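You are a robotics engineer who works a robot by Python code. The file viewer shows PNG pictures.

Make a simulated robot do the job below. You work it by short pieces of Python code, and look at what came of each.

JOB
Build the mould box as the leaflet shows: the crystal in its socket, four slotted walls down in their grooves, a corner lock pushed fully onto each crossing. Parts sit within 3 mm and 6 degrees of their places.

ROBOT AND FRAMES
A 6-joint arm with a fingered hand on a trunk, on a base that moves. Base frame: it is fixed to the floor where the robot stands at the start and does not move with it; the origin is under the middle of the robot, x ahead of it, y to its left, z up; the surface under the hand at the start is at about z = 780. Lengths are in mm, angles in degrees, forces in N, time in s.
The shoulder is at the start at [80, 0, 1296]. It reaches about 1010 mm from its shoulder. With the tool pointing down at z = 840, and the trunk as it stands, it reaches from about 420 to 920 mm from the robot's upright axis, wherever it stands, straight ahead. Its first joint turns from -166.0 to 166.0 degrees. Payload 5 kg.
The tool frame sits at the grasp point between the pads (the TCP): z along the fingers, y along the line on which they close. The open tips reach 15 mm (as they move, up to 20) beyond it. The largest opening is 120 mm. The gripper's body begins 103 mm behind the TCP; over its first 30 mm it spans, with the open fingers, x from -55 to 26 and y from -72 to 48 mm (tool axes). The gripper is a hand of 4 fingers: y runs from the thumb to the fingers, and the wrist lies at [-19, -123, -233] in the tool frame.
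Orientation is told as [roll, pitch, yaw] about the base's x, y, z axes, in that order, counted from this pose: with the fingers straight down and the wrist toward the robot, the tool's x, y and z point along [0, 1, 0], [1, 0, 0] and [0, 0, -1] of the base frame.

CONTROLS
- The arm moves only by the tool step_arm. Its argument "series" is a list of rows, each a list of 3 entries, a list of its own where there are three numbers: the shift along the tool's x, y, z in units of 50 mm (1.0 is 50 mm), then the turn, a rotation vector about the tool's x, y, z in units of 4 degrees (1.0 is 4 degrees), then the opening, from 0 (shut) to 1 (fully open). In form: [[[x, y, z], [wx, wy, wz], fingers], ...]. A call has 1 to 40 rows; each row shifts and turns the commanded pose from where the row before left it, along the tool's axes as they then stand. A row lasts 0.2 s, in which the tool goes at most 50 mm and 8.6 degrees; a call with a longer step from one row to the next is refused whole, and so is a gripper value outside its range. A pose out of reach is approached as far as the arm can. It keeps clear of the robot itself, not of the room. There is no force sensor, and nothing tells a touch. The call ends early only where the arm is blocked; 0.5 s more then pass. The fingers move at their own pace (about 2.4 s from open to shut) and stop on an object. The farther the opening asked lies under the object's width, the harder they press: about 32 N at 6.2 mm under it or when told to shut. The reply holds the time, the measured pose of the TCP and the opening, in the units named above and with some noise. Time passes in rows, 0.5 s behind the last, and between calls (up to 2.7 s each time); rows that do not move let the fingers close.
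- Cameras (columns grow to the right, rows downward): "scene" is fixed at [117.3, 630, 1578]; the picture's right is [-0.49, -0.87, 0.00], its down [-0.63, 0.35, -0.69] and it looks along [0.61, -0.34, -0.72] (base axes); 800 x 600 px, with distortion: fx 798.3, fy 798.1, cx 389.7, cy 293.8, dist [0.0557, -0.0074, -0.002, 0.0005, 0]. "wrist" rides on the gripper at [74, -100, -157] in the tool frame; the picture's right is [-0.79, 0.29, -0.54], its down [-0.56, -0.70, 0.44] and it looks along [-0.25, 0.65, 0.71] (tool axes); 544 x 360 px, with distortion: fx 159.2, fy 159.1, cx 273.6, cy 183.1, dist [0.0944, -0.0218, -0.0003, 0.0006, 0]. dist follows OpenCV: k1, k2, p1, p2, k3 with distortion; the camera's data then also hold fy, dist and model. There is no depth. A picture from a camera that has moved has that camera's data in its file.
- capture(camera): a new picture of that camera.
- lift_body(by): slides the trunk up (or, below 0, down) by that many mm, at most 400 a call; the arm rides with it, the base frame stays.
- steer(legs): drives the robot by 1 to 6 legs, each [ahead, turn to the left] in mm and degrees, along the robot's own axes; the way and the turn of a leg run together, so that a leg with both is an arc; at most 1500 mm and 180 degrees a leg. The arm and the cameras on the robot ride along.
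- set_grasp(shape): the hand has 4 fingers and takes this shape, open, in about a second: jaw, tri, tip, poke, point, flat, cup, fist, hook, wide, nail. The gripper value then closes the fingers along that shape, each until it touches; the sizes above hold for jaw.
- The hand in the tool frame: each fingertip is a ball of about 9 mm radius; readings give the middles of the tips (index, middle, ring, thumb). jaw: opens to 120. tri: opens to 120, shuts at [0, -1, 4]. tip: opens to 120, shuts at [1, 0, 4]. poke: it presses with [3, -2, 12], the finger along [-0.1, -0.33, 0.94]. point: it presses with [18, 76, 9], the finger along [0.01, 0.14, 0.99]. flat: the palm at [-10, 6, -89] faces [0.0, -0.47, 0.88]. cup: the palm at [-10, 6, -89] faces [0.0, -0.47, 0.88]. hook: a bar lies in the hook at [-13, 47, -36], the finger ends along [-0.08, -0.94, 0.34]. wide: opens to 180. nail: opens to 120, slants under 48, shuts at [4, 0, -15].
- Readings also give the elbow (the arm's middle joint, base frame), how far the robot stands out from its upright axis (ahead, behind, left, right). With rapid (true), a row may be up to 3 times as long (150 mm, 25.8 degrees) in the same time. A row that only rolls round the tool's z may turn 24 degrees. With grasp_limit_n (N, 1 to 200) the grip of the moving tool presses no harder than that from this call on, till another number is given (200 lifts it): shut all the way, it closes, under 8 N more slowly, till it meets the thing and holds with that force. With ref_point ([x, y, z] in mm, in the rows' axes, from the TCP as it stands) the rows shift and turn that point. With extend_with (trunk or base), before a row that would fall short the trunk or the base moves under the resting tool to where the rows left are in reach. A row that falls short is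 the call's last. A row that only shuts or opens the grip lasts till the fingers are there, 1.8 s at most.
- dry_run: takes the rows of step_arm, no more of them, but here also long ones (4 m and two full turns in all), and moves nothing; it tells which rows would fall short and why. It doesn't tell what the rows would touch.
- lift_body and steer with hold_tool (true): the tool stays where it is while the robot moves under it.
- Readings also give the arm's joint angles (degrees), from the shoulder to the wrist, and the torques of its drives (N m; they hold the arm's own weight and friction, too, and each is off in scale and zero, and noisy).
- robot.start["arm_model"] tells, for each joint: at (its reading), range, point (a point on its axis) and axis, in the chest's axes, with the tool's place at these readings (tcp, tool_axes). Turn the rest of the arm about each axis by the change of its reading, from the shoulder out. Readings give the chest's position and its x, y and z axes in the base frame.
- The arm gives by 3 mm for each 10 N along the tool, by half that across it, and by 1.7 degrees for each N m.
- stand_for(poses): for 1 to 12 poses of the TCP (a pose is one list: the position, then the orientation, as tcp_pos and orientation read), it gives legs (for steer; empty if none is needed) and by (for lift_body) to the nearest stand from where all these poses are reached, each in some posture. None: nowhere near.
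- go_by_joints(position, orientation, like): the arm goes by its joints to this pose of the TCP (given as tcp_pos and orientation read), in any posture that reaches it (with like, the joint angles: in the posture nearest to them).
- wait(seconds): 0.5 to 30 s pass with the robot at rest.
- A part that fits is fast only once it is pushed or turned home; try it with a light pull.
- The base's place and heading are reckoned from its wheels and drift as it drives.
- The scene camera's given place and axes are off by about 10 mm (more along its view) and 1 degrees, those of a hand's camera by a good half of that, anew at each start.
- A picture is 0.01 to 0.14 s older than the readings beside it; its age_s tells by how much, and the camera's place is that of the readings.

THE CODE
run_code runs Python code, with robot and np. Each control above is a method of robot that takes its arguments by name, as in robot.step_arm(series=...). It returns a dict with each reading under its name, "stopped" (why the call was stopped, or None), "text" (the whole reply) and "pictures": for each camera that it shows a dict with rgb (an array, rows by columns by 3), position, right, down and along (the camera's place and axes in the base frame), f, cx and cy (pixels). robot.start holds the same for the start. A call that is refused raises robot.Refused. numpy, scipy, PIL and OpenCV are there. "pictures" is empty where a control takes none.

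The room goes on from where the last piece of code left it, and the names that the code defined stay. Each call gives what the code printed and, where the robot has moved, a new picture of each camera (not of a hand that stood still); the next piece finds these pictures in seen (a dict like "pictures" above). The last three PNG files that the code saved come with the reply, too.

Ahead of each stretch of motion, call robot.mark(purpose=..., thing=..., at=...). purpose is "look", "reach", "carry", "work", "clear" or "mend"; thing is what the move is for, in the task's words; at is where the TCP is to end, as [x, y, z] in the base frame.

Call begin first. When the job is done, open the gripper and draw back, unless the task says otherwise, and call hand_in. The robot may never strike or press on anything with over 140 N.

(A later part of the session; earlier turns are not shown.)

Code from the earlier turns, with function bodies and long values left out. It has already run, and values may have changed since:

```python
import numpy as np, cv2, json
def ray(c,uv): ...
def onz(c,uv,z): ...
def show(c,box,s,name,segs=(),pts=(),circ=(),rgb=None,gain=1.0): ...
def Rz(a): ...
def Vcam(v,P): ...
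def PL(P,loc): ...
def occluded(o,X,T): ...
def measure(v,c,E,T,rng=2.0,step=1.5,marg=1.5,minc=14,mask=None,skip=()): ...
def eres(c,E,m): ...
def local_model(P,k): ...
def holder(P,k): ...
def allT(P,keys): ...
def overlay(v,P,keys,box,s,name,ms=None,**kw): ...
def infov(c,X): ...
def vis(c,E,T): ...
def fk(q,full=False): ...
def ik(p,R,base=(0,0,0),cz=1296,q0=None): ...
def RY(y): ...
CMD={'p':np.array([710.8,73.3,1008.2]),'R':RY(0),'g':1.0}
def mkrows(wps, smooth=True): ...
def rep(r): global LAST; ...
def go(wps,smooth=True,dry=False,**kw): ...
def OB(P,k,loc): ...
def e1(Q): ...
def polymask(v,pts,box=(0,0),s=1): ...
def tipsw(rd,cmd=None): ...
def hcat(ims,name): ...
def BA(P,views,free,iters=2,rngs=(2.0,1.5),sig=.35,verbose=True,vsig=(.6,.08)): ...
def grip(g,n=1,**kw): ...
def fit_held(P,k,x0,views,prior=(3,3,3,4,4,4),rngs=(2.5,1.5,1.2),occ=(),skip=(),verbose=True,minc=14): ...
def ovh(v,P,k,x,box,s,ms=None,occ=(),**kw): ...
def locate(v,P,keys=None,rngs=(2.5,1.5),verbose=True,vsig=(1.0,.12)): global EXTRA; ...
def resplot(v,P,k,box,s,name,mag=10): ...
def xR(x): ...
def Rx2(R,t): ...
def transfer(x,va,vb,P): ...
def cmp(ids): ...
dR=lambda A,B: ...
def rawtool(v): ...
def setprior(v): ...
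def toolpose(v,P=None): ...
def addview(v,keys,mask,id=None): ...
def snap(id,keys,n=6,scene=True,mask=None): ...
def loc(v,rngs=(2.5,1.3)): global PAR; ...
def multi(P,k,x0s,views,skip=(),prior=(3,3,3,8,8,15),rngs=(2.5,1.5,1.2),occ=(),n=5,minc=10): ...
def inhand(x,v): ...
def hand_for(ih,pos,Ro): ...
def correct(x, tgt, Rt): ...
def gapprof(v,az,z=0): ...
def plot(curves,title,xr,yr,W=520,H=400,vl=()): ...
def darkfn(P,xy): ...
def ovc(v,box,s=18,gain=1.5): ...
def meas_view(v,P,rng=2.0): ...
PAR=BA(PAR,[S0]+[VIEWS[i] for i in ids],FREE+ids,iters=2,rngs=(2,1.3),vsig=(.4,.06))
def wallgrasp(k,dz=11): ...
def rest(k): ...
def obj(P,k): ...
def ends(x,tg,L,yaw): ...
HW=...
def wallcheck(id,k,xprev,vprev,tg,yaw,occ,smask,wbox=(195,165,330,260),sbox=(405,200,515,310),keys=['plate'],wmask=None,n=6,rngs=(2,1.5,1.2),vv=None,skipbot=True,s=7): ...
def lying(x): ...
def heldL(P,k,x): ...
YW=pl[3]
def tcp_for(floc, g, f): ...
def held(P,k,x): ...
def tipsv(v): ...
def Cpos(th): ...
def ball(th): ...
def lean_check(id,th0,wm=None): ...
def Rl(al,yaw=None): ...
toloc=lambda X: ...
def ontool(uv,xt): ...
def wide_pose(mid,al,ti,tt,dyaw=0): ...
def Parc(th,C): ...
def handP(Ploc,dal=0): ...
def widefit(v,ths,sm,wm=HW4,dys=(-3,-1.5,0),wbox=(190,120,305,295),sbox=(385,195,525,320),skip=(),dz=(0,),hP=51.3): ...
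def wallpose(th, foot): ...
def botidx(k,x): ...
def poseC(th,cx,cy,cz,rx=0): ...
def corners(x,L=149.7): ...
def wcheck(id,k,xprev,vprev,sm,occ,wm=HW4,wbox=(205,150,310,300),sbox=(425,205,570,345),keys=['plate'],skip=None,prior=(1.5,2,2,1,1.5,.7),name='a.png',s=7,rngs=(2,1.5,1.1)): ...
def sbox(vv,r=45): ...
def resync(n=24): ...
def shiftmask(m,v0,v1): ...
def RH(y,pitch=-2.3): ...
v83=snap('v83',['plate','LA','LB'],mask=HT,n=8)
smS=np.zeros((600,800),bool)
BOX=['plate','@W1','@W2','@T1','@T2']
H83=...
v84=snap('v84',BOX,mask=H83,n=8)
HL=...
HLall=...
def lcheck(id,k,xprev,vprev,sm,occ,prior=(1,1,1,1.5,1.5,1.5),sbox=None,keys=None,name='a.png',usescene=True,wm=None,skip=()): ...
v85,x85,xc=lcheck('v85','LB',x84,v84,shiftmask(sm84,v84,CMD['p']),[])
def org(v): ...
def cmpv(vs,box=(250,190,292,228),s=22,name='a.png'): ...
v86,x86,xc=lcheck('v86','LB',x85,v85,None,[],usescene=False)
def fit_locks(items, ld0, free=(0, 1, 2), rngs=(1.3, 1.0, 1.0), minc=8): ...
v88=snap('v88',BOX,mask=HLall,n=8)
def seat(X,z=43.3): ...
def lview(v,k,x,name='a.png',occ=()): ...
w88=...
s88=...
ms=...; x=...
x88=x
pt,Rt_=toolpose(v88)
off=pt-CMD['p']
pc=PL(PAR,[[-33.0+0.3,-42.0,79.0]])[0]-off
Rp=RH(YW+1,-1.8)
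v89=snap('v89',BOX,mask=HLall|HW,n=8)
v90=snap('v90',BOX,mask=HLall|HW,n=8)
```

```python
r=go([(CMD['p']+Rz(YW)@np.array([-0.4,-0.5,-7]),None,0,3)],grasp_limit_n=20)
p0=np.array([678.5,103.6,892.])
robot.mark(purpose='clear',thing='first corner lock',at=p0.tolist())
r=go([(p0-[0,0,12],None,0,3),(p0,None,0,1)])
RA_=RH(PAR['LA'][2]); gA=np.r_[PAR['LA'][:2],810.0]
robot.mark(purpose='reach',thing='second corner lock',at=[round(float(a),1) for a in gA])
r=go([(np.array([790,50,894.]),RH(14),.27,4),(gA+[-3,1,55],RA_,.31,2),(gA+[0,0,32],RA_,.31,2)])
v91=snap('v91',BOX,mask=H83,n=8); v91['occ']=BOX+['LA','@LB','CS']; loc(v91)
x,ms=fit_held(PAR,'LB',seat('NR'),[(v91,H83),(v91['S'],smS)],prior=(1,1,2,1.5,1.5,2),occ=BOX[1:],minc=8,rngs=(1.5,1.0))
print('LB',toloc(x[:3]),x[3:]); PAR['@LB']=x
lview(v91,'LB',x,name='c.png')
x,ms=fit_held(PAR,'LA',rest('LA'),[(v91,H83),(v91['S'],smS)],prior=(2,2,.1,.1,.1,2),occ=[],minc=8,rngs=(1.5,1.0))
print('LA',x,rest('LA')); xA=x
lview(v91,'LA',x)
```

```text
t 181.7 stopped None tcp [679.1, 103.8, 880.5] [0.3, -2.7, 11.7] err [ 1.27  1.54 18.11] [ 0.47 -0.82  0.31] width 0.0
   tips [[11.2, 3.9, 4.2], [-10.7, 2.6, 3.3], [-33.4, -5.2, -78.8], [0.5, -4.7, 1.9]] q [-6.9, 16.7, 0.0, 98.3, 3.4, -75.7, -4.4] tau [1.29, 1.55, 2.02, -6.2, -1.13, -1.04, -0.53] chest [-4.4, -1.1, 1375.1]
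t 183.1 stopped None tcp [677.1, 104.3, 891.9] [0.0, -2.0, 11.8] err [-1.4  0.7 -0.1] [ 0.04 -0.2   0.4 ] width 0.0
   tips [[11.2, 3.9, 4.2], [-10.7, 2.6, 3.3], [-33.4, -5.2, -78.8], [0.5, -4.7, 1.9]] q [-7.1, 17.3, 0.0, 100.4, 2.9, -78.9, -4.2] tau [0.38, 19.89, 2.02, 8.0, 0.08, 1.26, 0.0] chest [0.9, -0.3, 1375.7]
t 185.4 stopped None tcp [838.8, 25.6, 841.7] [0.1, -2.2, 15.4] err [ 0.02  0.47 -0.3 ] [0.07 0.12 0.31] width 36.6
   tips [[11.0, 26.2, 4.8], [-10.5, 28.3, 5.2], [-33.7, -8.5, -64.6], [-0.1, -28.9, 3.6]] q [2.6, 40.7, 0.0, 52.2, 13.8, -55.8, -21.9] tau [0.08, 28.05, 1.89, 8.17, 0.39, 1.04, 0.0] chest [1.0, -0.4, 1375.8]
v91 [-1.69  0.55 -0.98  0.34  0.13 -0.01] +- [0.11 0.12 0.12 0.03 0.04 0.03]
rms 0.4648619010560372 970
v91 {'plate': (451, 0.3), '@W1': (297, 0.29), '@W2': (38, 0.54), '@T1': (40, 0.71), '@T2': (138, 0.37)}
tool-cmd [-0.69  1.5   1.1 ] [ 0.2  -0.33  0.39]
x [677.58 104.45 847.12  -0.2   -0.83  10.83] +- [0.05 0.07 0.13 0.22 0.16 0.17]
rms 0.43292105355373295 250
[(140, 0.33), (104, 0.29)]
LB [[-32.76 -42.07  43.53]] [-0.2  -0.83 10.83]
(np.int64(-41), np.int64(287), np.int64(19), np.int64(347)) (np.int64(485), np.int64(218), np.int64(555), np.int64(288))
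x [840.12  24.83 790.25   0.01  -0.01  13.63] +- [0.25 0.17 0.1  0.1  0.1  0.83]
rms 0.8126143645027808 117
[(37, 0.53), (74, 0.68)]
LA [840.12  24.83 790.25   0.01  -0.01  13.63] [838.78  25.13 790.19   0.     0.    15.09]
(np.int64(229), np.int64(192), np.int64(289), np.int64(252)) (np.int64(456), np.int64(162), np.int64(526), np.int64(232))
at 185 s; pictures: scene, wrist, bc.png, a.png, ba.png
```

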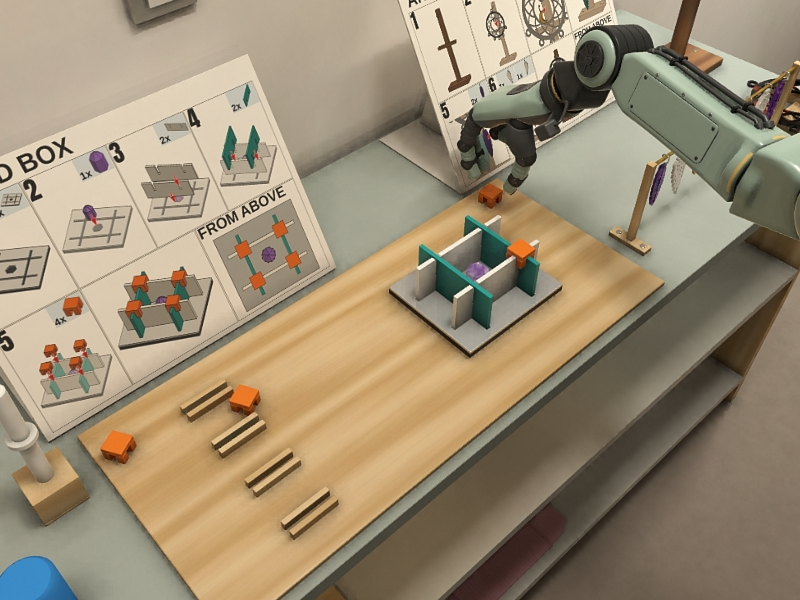

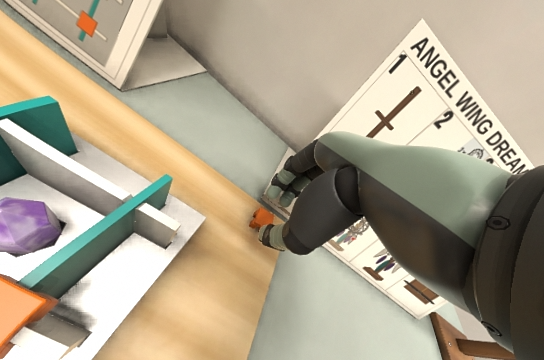

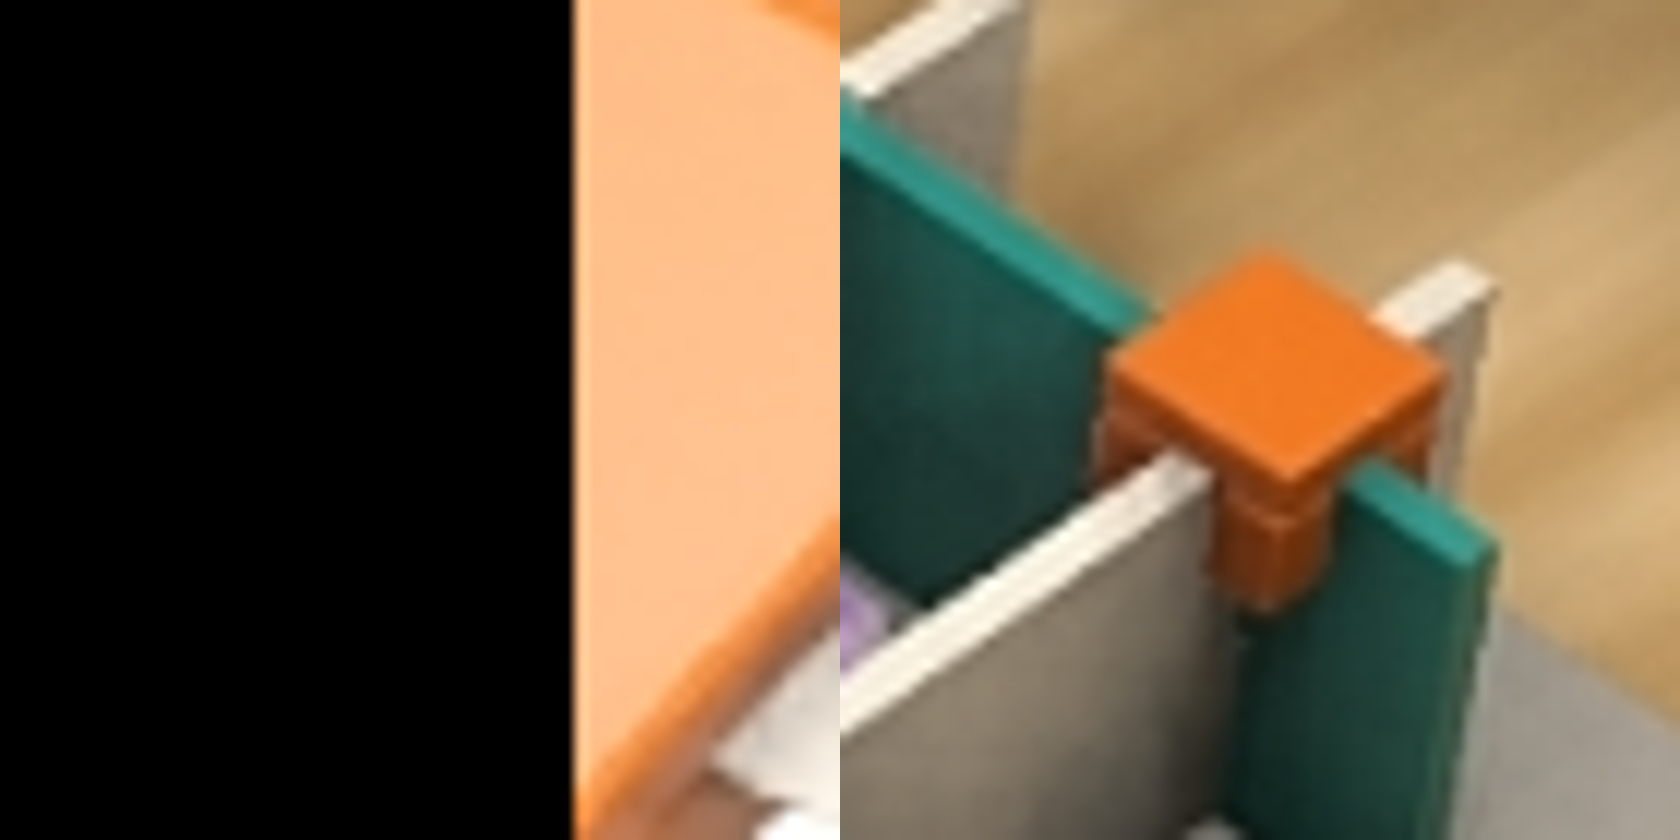

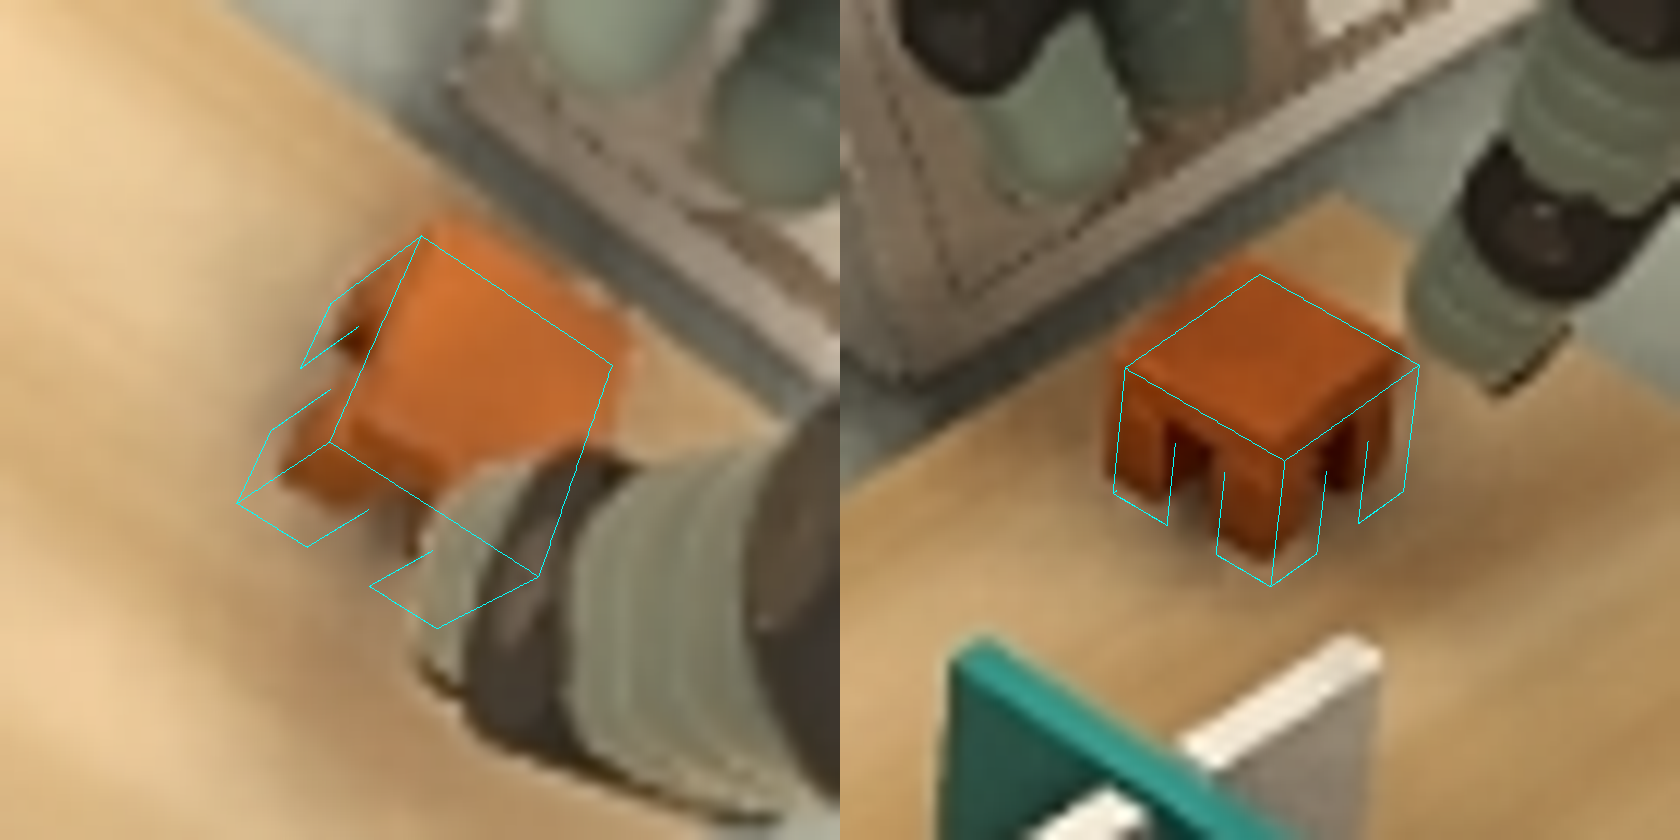

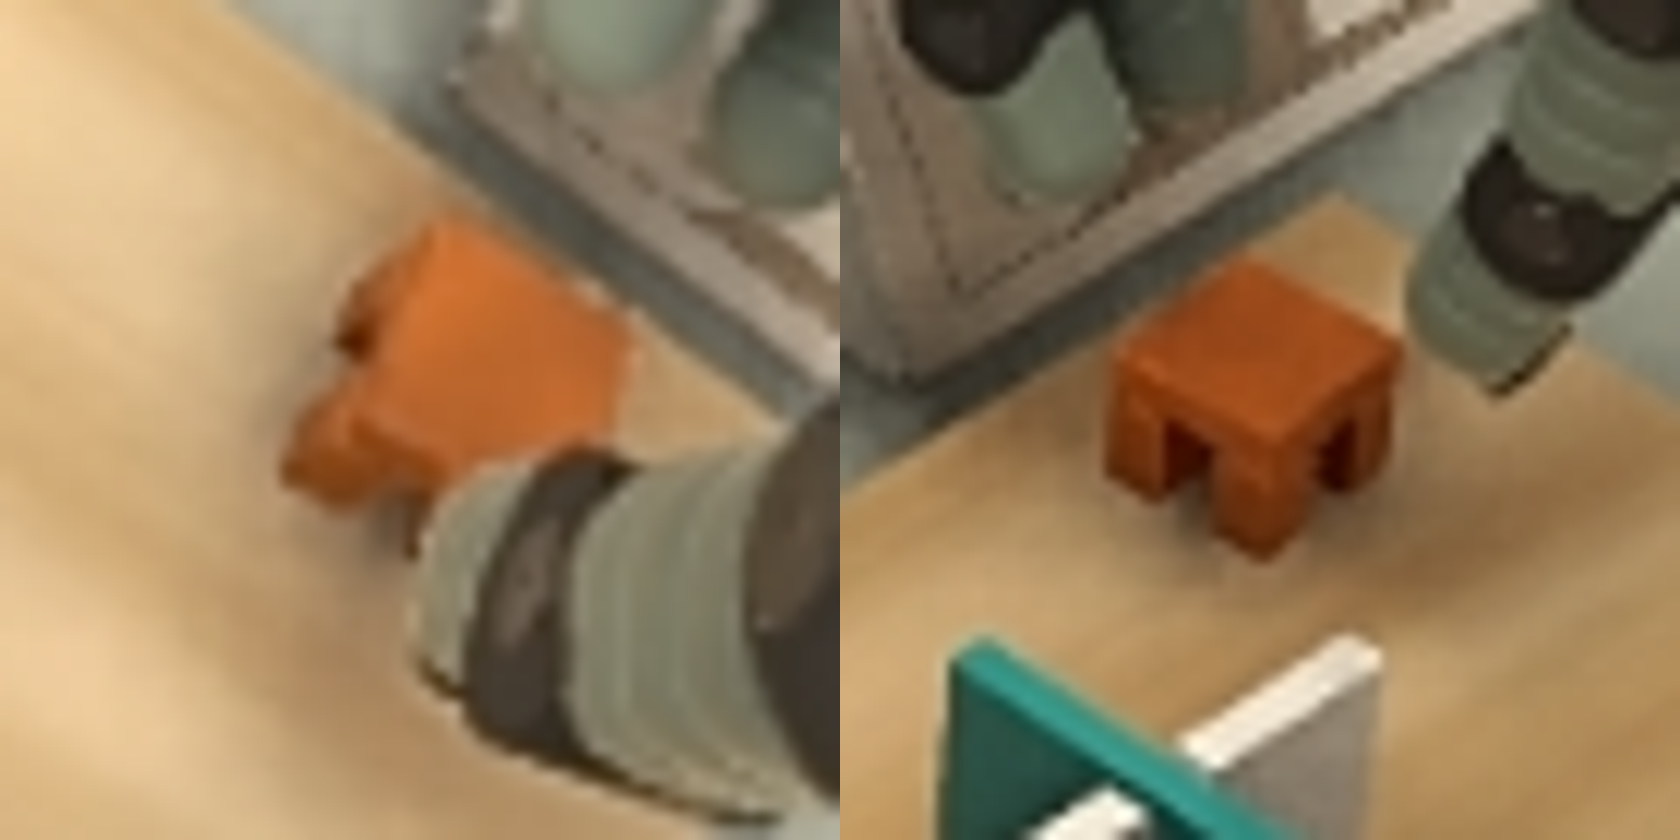

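```python
xs=rest('LA'); xs[:2]+=[4.5,0]
x,ms=fit_held(PAR,'LA',xs,[(v91,H83),(v91['S'],smS)],prior=(3,3,.1,.1,.1,3),occ=[],minc=8,rngs=(2.5,1.5,1.0))
print('LA',x,rest('LA')); xA=x
lview(v91,'LA',x)
hcat([overlay(v['S'],PAR,['LA'],(465,172,525,232),6,None) for v in (v83,v84,v85,v86,v90)],'c.png')
```

```text
x [844.45  23.97 790.21  -0.01   0.01  16.72] +- [0.19 0.14 0.1  0.1  0.1  0.68]
rms 0.4815771300112737 148
[(41, 0.44), (101, 0.29)]
LA [844.45  23.97 790.21  -0.01   0.01  16.72] [838.78  25.13 790.19   0.     0.    15.09]
(np.int64(231), np.int64(191), np.int64(291), np.int64(251)) (np.int64(455), np.int64(161), np.int64(525), np.int64(231))
at 185 s; pictures: a.png, ba.png, c.png
```

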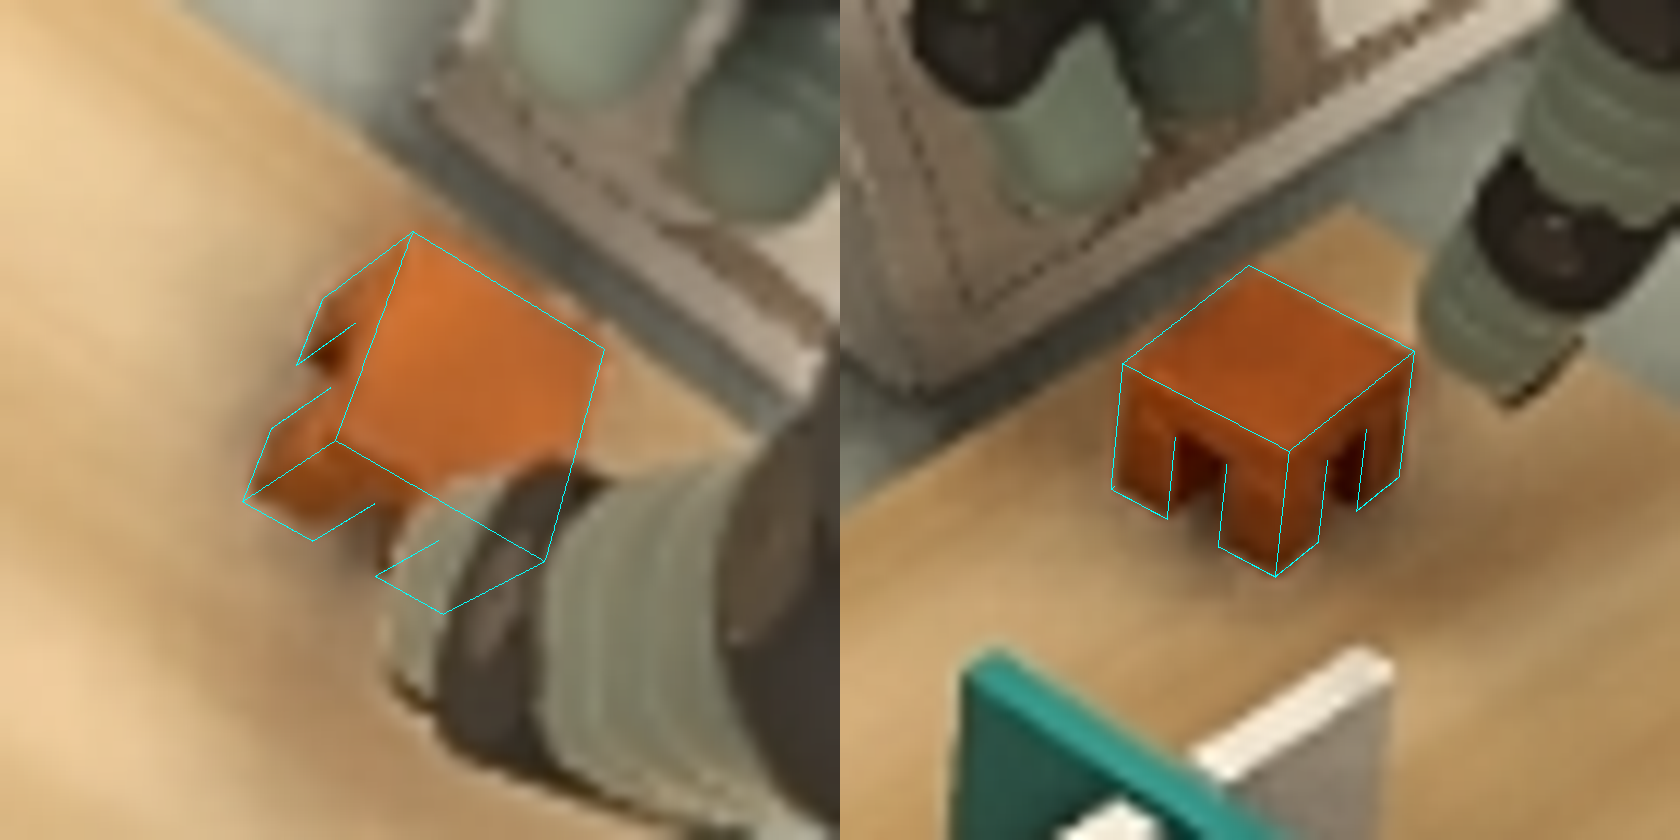

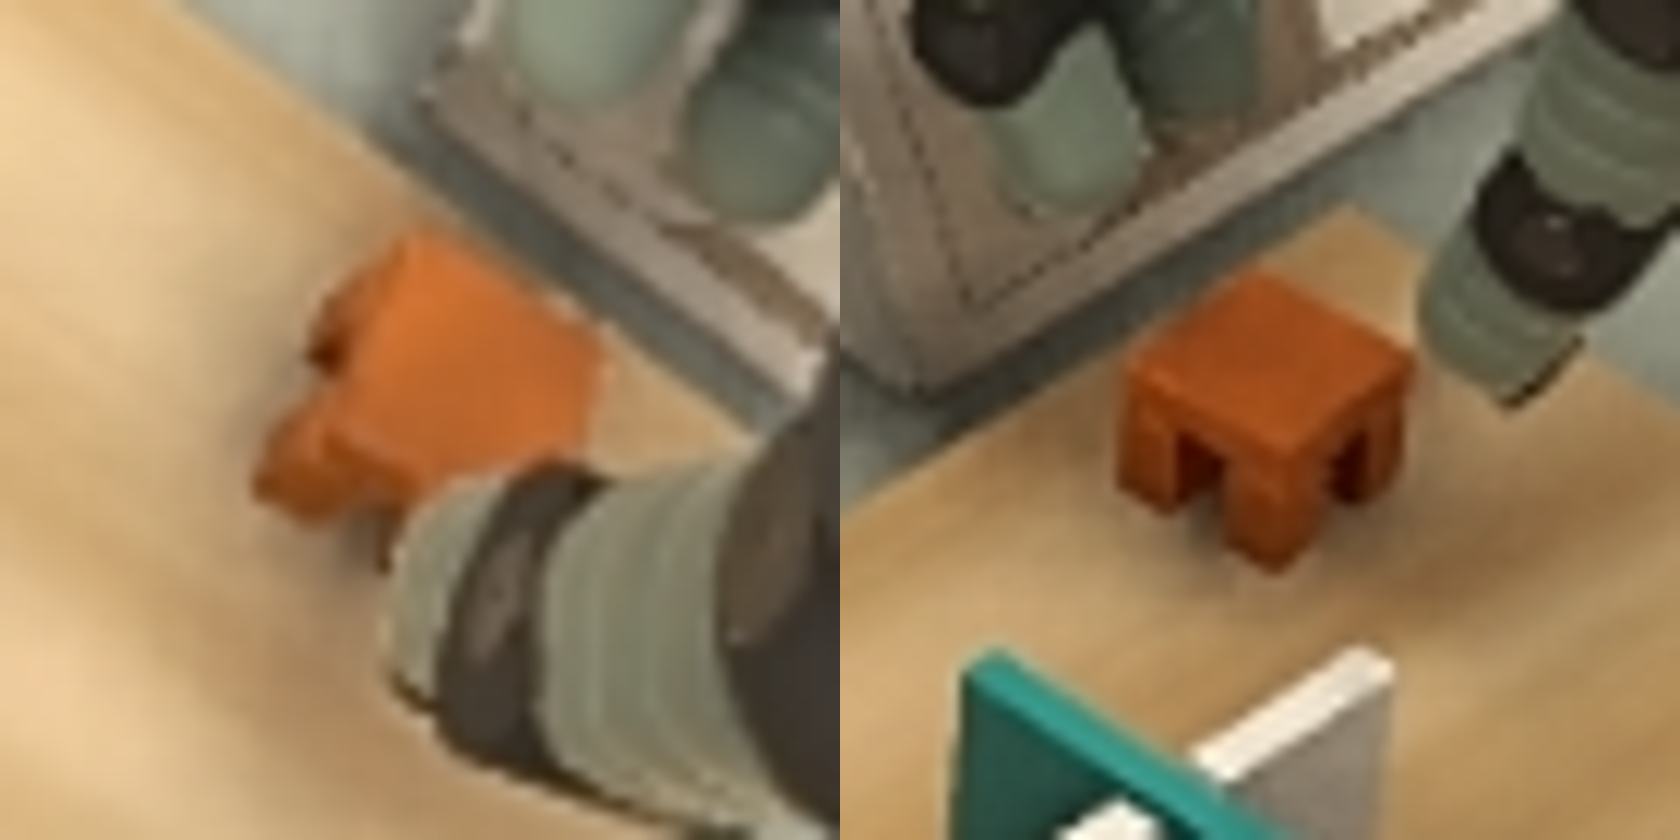

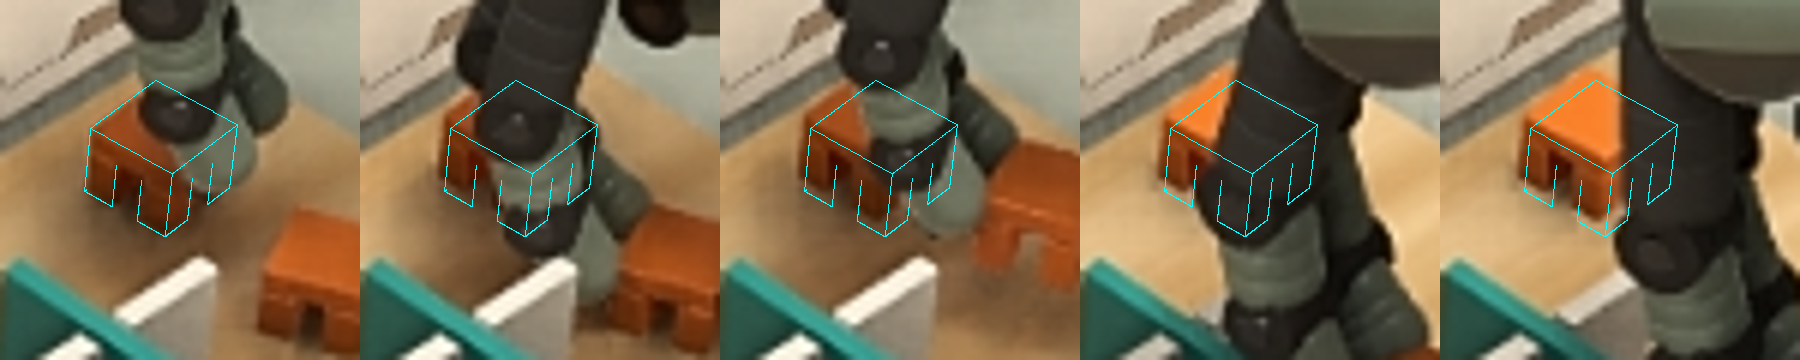

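```python
cw=Vcam(v91,PAR); cs=Vcam(v91['S'],PAR)
hcat([show(v91,(250,10,544,330),3,None),show(v91['S'],(380,0,640,230),4,None)],'a.png')
for z in (780,785,790):
    print(z,onz(cs,np.array([460.5,192.5]),z),onz(cw,np.array([262,198.]),z),onz(cs,np.array([514,163.]),z),onz(cw,np.array([289,219.]),z))
```

```text
780 [[892.96  41.3  780.  ]] [[893.56  43.13 780.  ]] [[908.29 -72.25 780.  ]] [[904.88 -20.73 780.  ]]
785 [[888.06  45.05 785.  ]] [[889.28  43.69 785.  ]] [[903.29 -67.77 785.  ]] [[900.34 -18.7  785.  ]]
790 [[883.17  48.8  790.  ]] [[885.    44.25 790.  ]] [[898.3  -63.29 790.  ]] [[895.8  -16.67 790.  ]]
at 185 s; pictures: a.png
```

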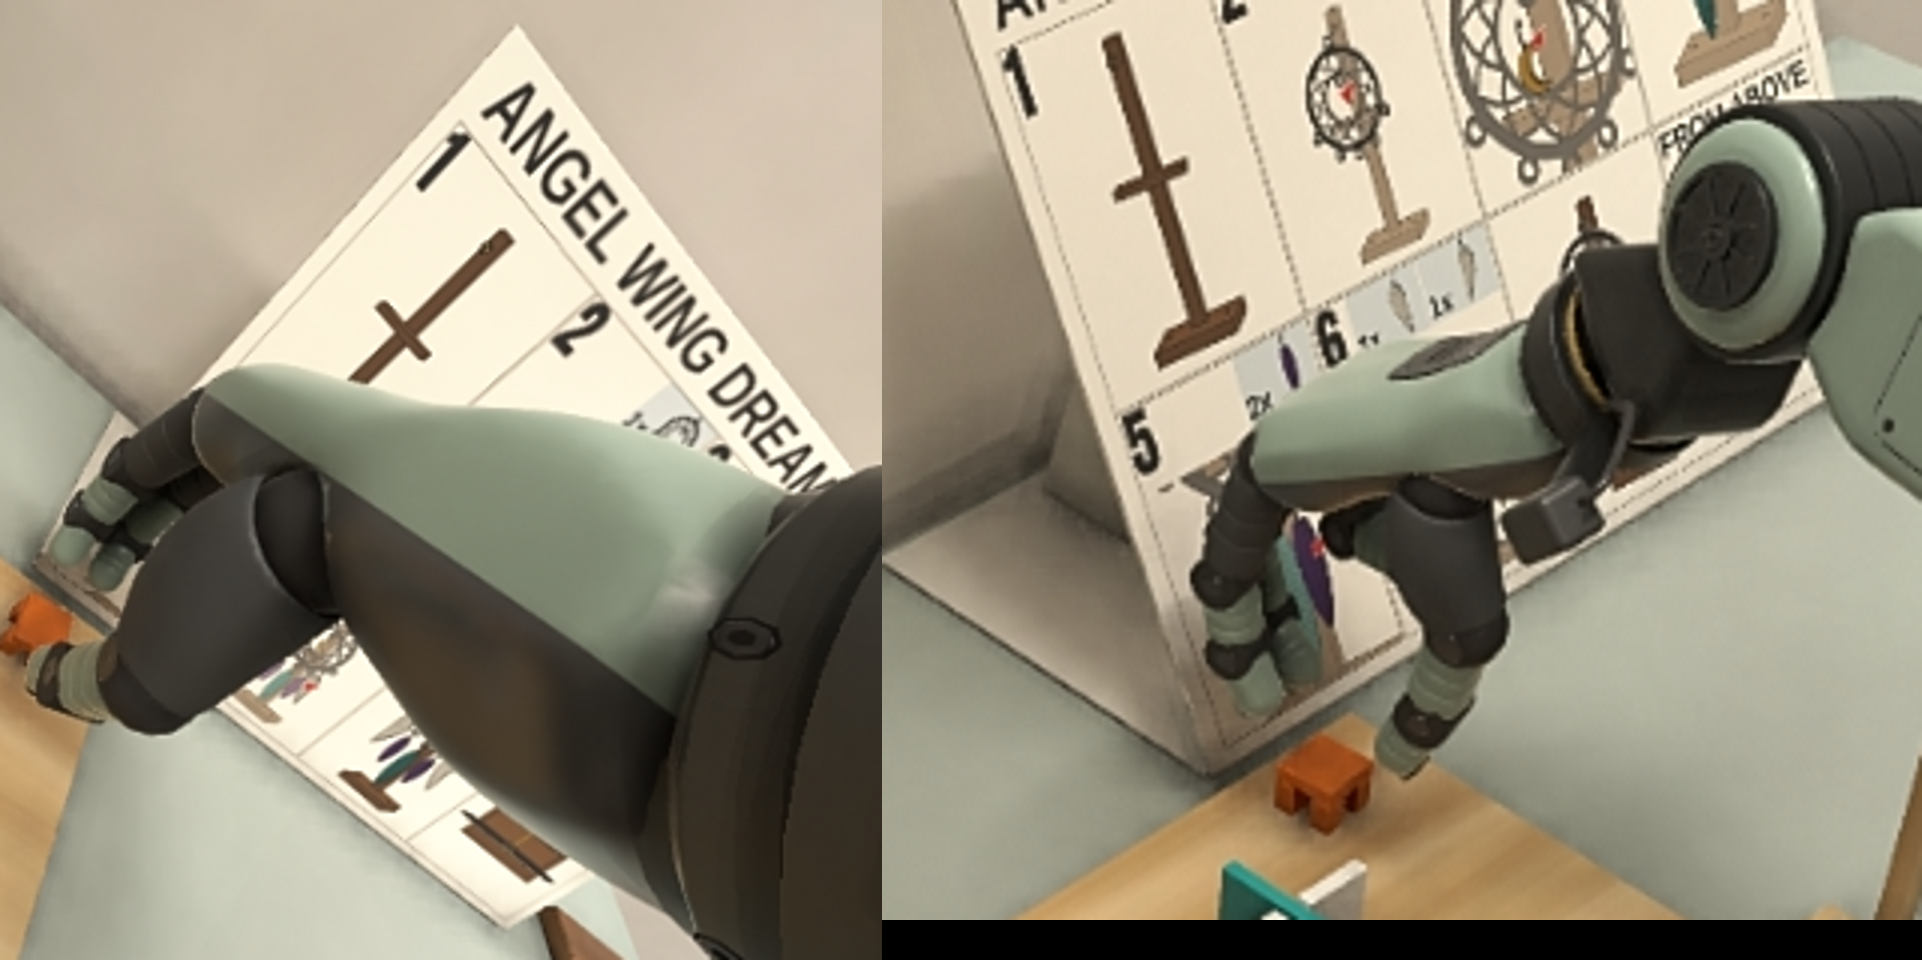

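```python
def edge3(c1,a1,b1,c2,a2,b2):
    n1=np.cross(ray(c1,np.array(a1,float))[0],ray(c1,np.array(b1,float))[0]); n2=np.cross(ray(c2,np.array(a2,float))[0],ray(c2,np.array(b2,float))[0])
    d=np.cross(n1,n2); return d/np.linalg.norm(d)*np.sign(d[2]), np.degrees(np.arccos(abs(n1@n2)/np.linalg.norm(n1)/np.linalg.norm(n2)))
print(edge3(cs,(460.5,192.5),(397,0),cw,(262,198),(422.3,18)))
# with the constraint that the side edge is square to the bottom edge
n1=np.cross(ray(cs,np.array((460.5,192.5)))[0],ray(cs,np.array((397.,0)))[0]); b=np.array([.134,-.991,0]); d=np.cross(n1,b); d/=np.linalg.norm(d)*np.sign(d[2]); print(d)
n1=np.cross(ray(cw,np.array((262,198.)))[0],ray(cw,np.array((422.3,18)))[0]); d2=np.cross(n1,b); d2/=np.linalg.norm(d2)*np.sign(d2[2]); print(d2)
pt,Rt_=toolpose(v91)
# knuckle pins of the index in the scene picture, on the plane tool x = 21
for nm,uv in (('DIP',(1224,658)),('PIP',(1208,586))):
    u=np.array([(uv[0]-882)/4+380,uv[1]/4]); D=ray(cs,u)[0]; o=Rt_.T@(cs['position']-pt); Dl=Rt_.T@D; t=(21-o[0])/Dl[0]; print(nm,o+t*Dl)
```

```text
(array([0.48, 0.09, 0.87]), np.float64(24.699966352781207))
[0.52 0.07 0.85]
[0.62 0.08 0.78]
DIP [ 21.    35.9  -11.02]
PIP [ 21.    46.61 -37.04]
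at 185 s; pictures: none, as the robot has not moved
```

```python
PAR['LA']=np.array([844.4,24.0,16.5])
off=np.array([-0.5,1.0,0.6])
Rg=RH(PAR['LA'][2]); Rc=Rz(-0.3)@Rg
pg=np.r_[PAR['LA'][:2],810.0]-off-0.7*Rg[:,1]*[1,1,0]
print(pg)
robot.mark(purpose='reach',thing='second corner lock',at=[round(float(a),1) for a in pg])
r=go([(pg+[0,0,17],Rc,.31,2),(pg,Rc,.31,2),(None,None,.31,1),(None,None,.24,1),(None,None,0,1)],grasp_limit_n=20)
v92=snap('v92',BOX+['@LB'],mask=HLall,n=8); v92['occ']=BOX+['LA','@LB','CS']; loc(v92)
lview(v92,'LA',rest('LA'))
print('tips in lock',((tipsv(v92)-rest('LA')[:3])@xR(rest('LA'))).round(1).tolist())
```

```text
[844.23  22.8  809.4 ]
t 188.7 stopped None tcp [843.9, 24.8, 810.5] [0.1, -2.3, 16.4] err [-0.33  2.    1.1 ] [0.1  0.03 0.2 ] width 24.0
   tips [[11.4, 20.9, 5.1], [-11.9, 22.5, 4.2], [-32.9, -7.9, -73.7], [0.1, -17.4, 3.2]] q [2.8, 43.5, 0.0, 41.4, 16.3, -48.5, -26.0] tau [0.17, 29.8, 1.81, 7.56, 0.41, 1.15, 0.0] chest [0.8, -0.3, 1375.8]
v92 [-1.38  0.75 -0.76  0.22  0.21  0.08] +- [0.1  0.12 0.11 0.03 0.04 0.03]
rms 0.46156814319005607 772
v92 {'plate': (415, 0.32), '@W1': (281, 0.34), '@W2': (11, 0.62), '@T1': (23, 0.47), '@T2': (35, 0.29), '@LB': (1, 0.79)}
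tool-cmd [-0.84  2.42  1.16] [ 0.13 -0.23  0.05]
(np.int64(241), np.int64(185), np.int64(301), np.int64(245)) (np.int64(455), np.int64(161), np.int64(525), np.int64(231))
tips in lock [[20.5, 12.8, 16.2], [22.0, -10.5, 17.2], [-11.9, -31.5, 93.6], [-17.9, 1.6, 16.4]]
at 189 s; pictures: scene, wrist, a.png, ba.png
```

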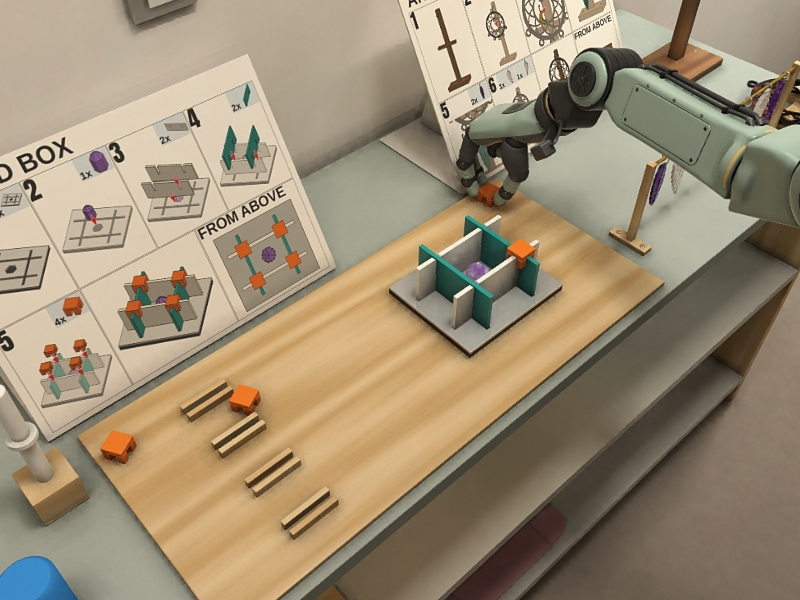

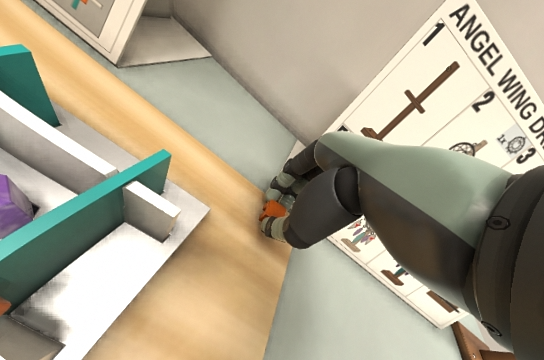

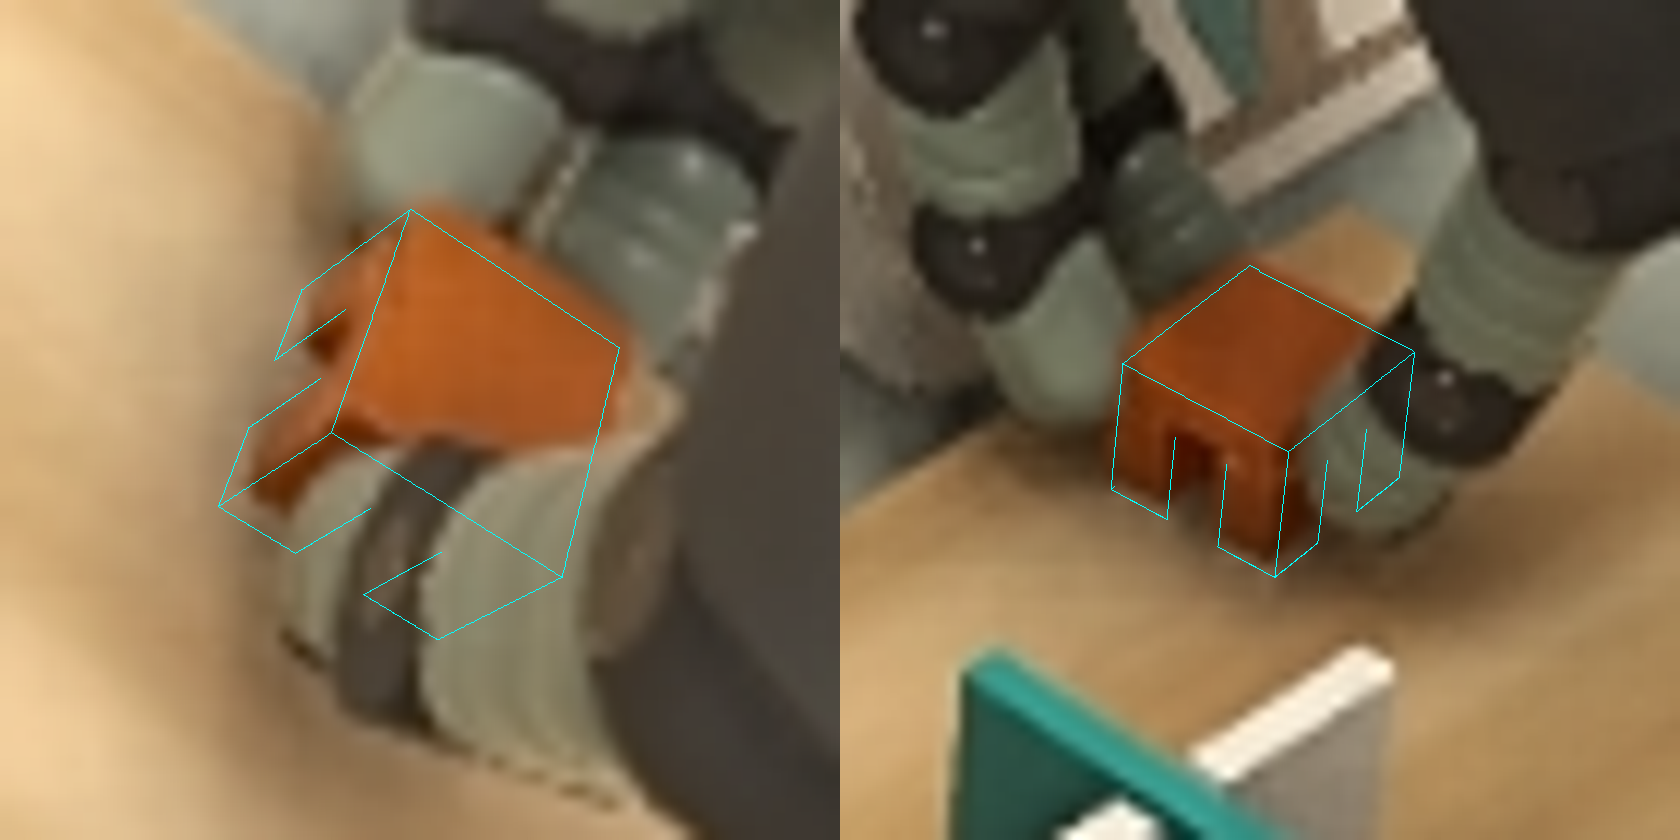

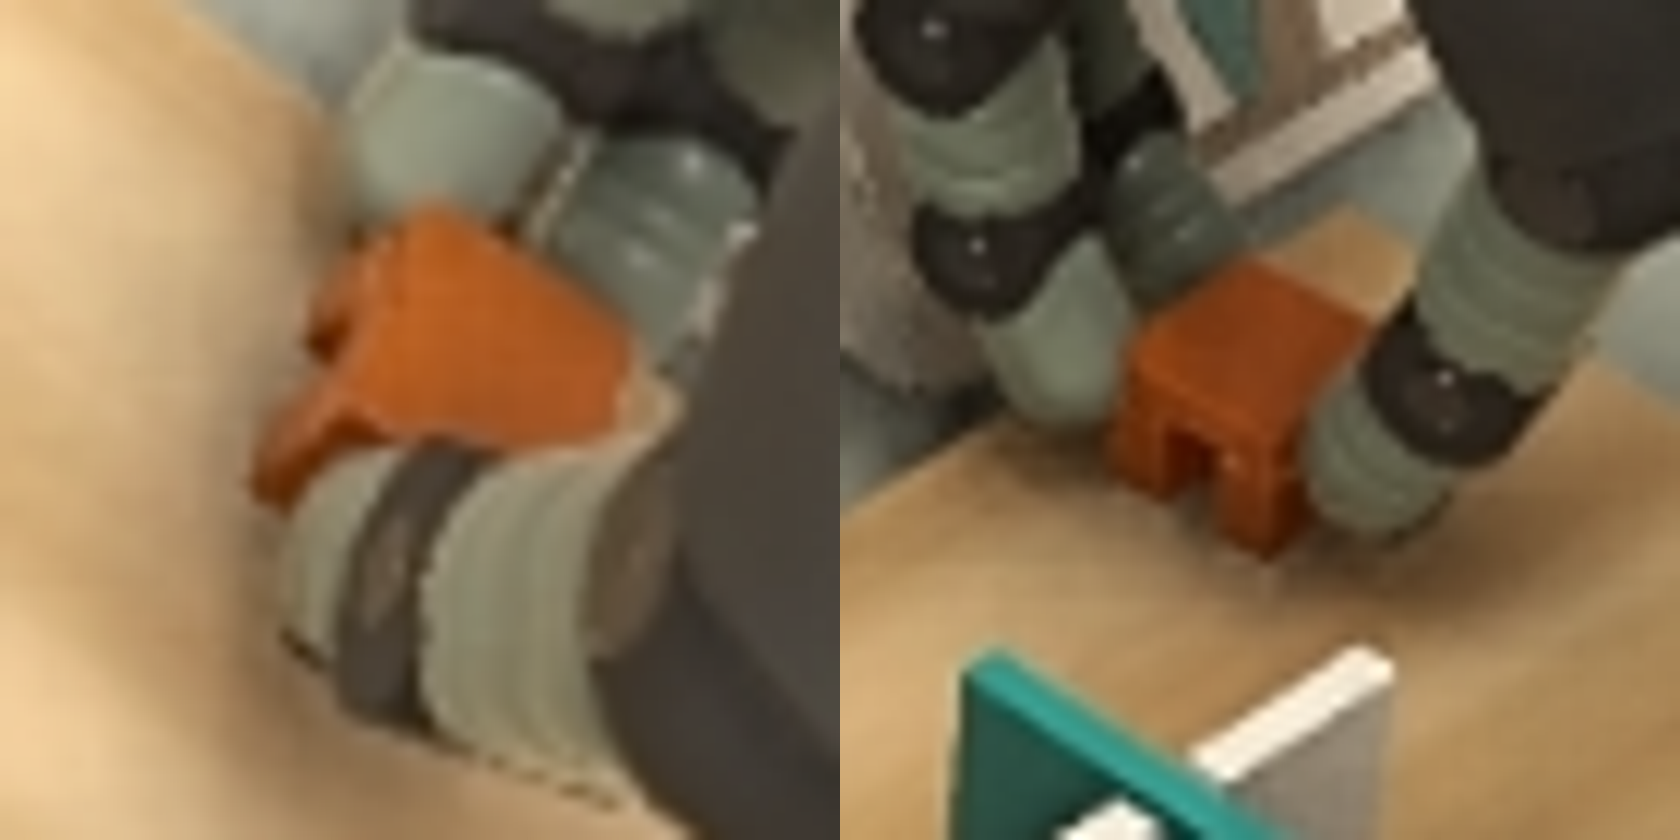

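```python
sm92=polymask(v92['S'],[(460,470),(470,410),(520,350),(570,290),(620,180),(700,0),(840,0),(840,300),(660,470),(590,545),(520,545),(470,510)],(455,161),12)
HL=cv2.dilate(HL.astype(np.uint8),np.ones((2,2),np.uint8))>0
xs=rest('LA'); xs[:3]+=Rz(xs[5])@[2,0,0.3]
x,ms=fit_held(PAR,'LA',xs,[(v92,HL),(v92['S'],sm92)],prior=(2,2,.4,2,2,2),occ=[],minc=8,rngs=(2,1.1,1.0))
print(x,xR(rest('LA')).T@(x[:3]-rest('LA')[:3])); print('tips in lock',((tipsv(v92)-x[:3])@xR(x)).round(1).tolist())
x92=x; print(inhand(x,v92))
hcat([ovh(v92,PAR,'LA',x,(241,185,301,245),14,ms[0],gain=1.2,occ=[]),ovh(v92['S'],PAR,'LA',x,(455,161,525,231),12,ms[1],occ=[])],'a.png')
cmpv([v84,v92],name='b.png')
```

```text
x [846.85  23.09 790.46  -2.53   1.02  15.76] +- [0.35 0.23 0.28 0.7  0.95 0.61]
rms 0.4815900576036869 150
[(70, 0.34), (74, 0.32)]
[846.85  23.09 790.46  -2.53   1.02  15.76] [ 2.09 -1.57  0.28]
tips in lock [[18.0, 13.8, 16.9], [19.7, -9.5, 16.8], [-15.3, -34.2, 91.7], [-20.3, 2.2, 15.9]]
(array([-3.03,  1.83, 20.2 ]), array([[-0.01,  1.  ,  0.04],
       [ 1.  ,  0.01,  0.06],
       [ 0.06,  0.05, -1.  ]]))
at 189 s; pictures: a.png, b.png
```

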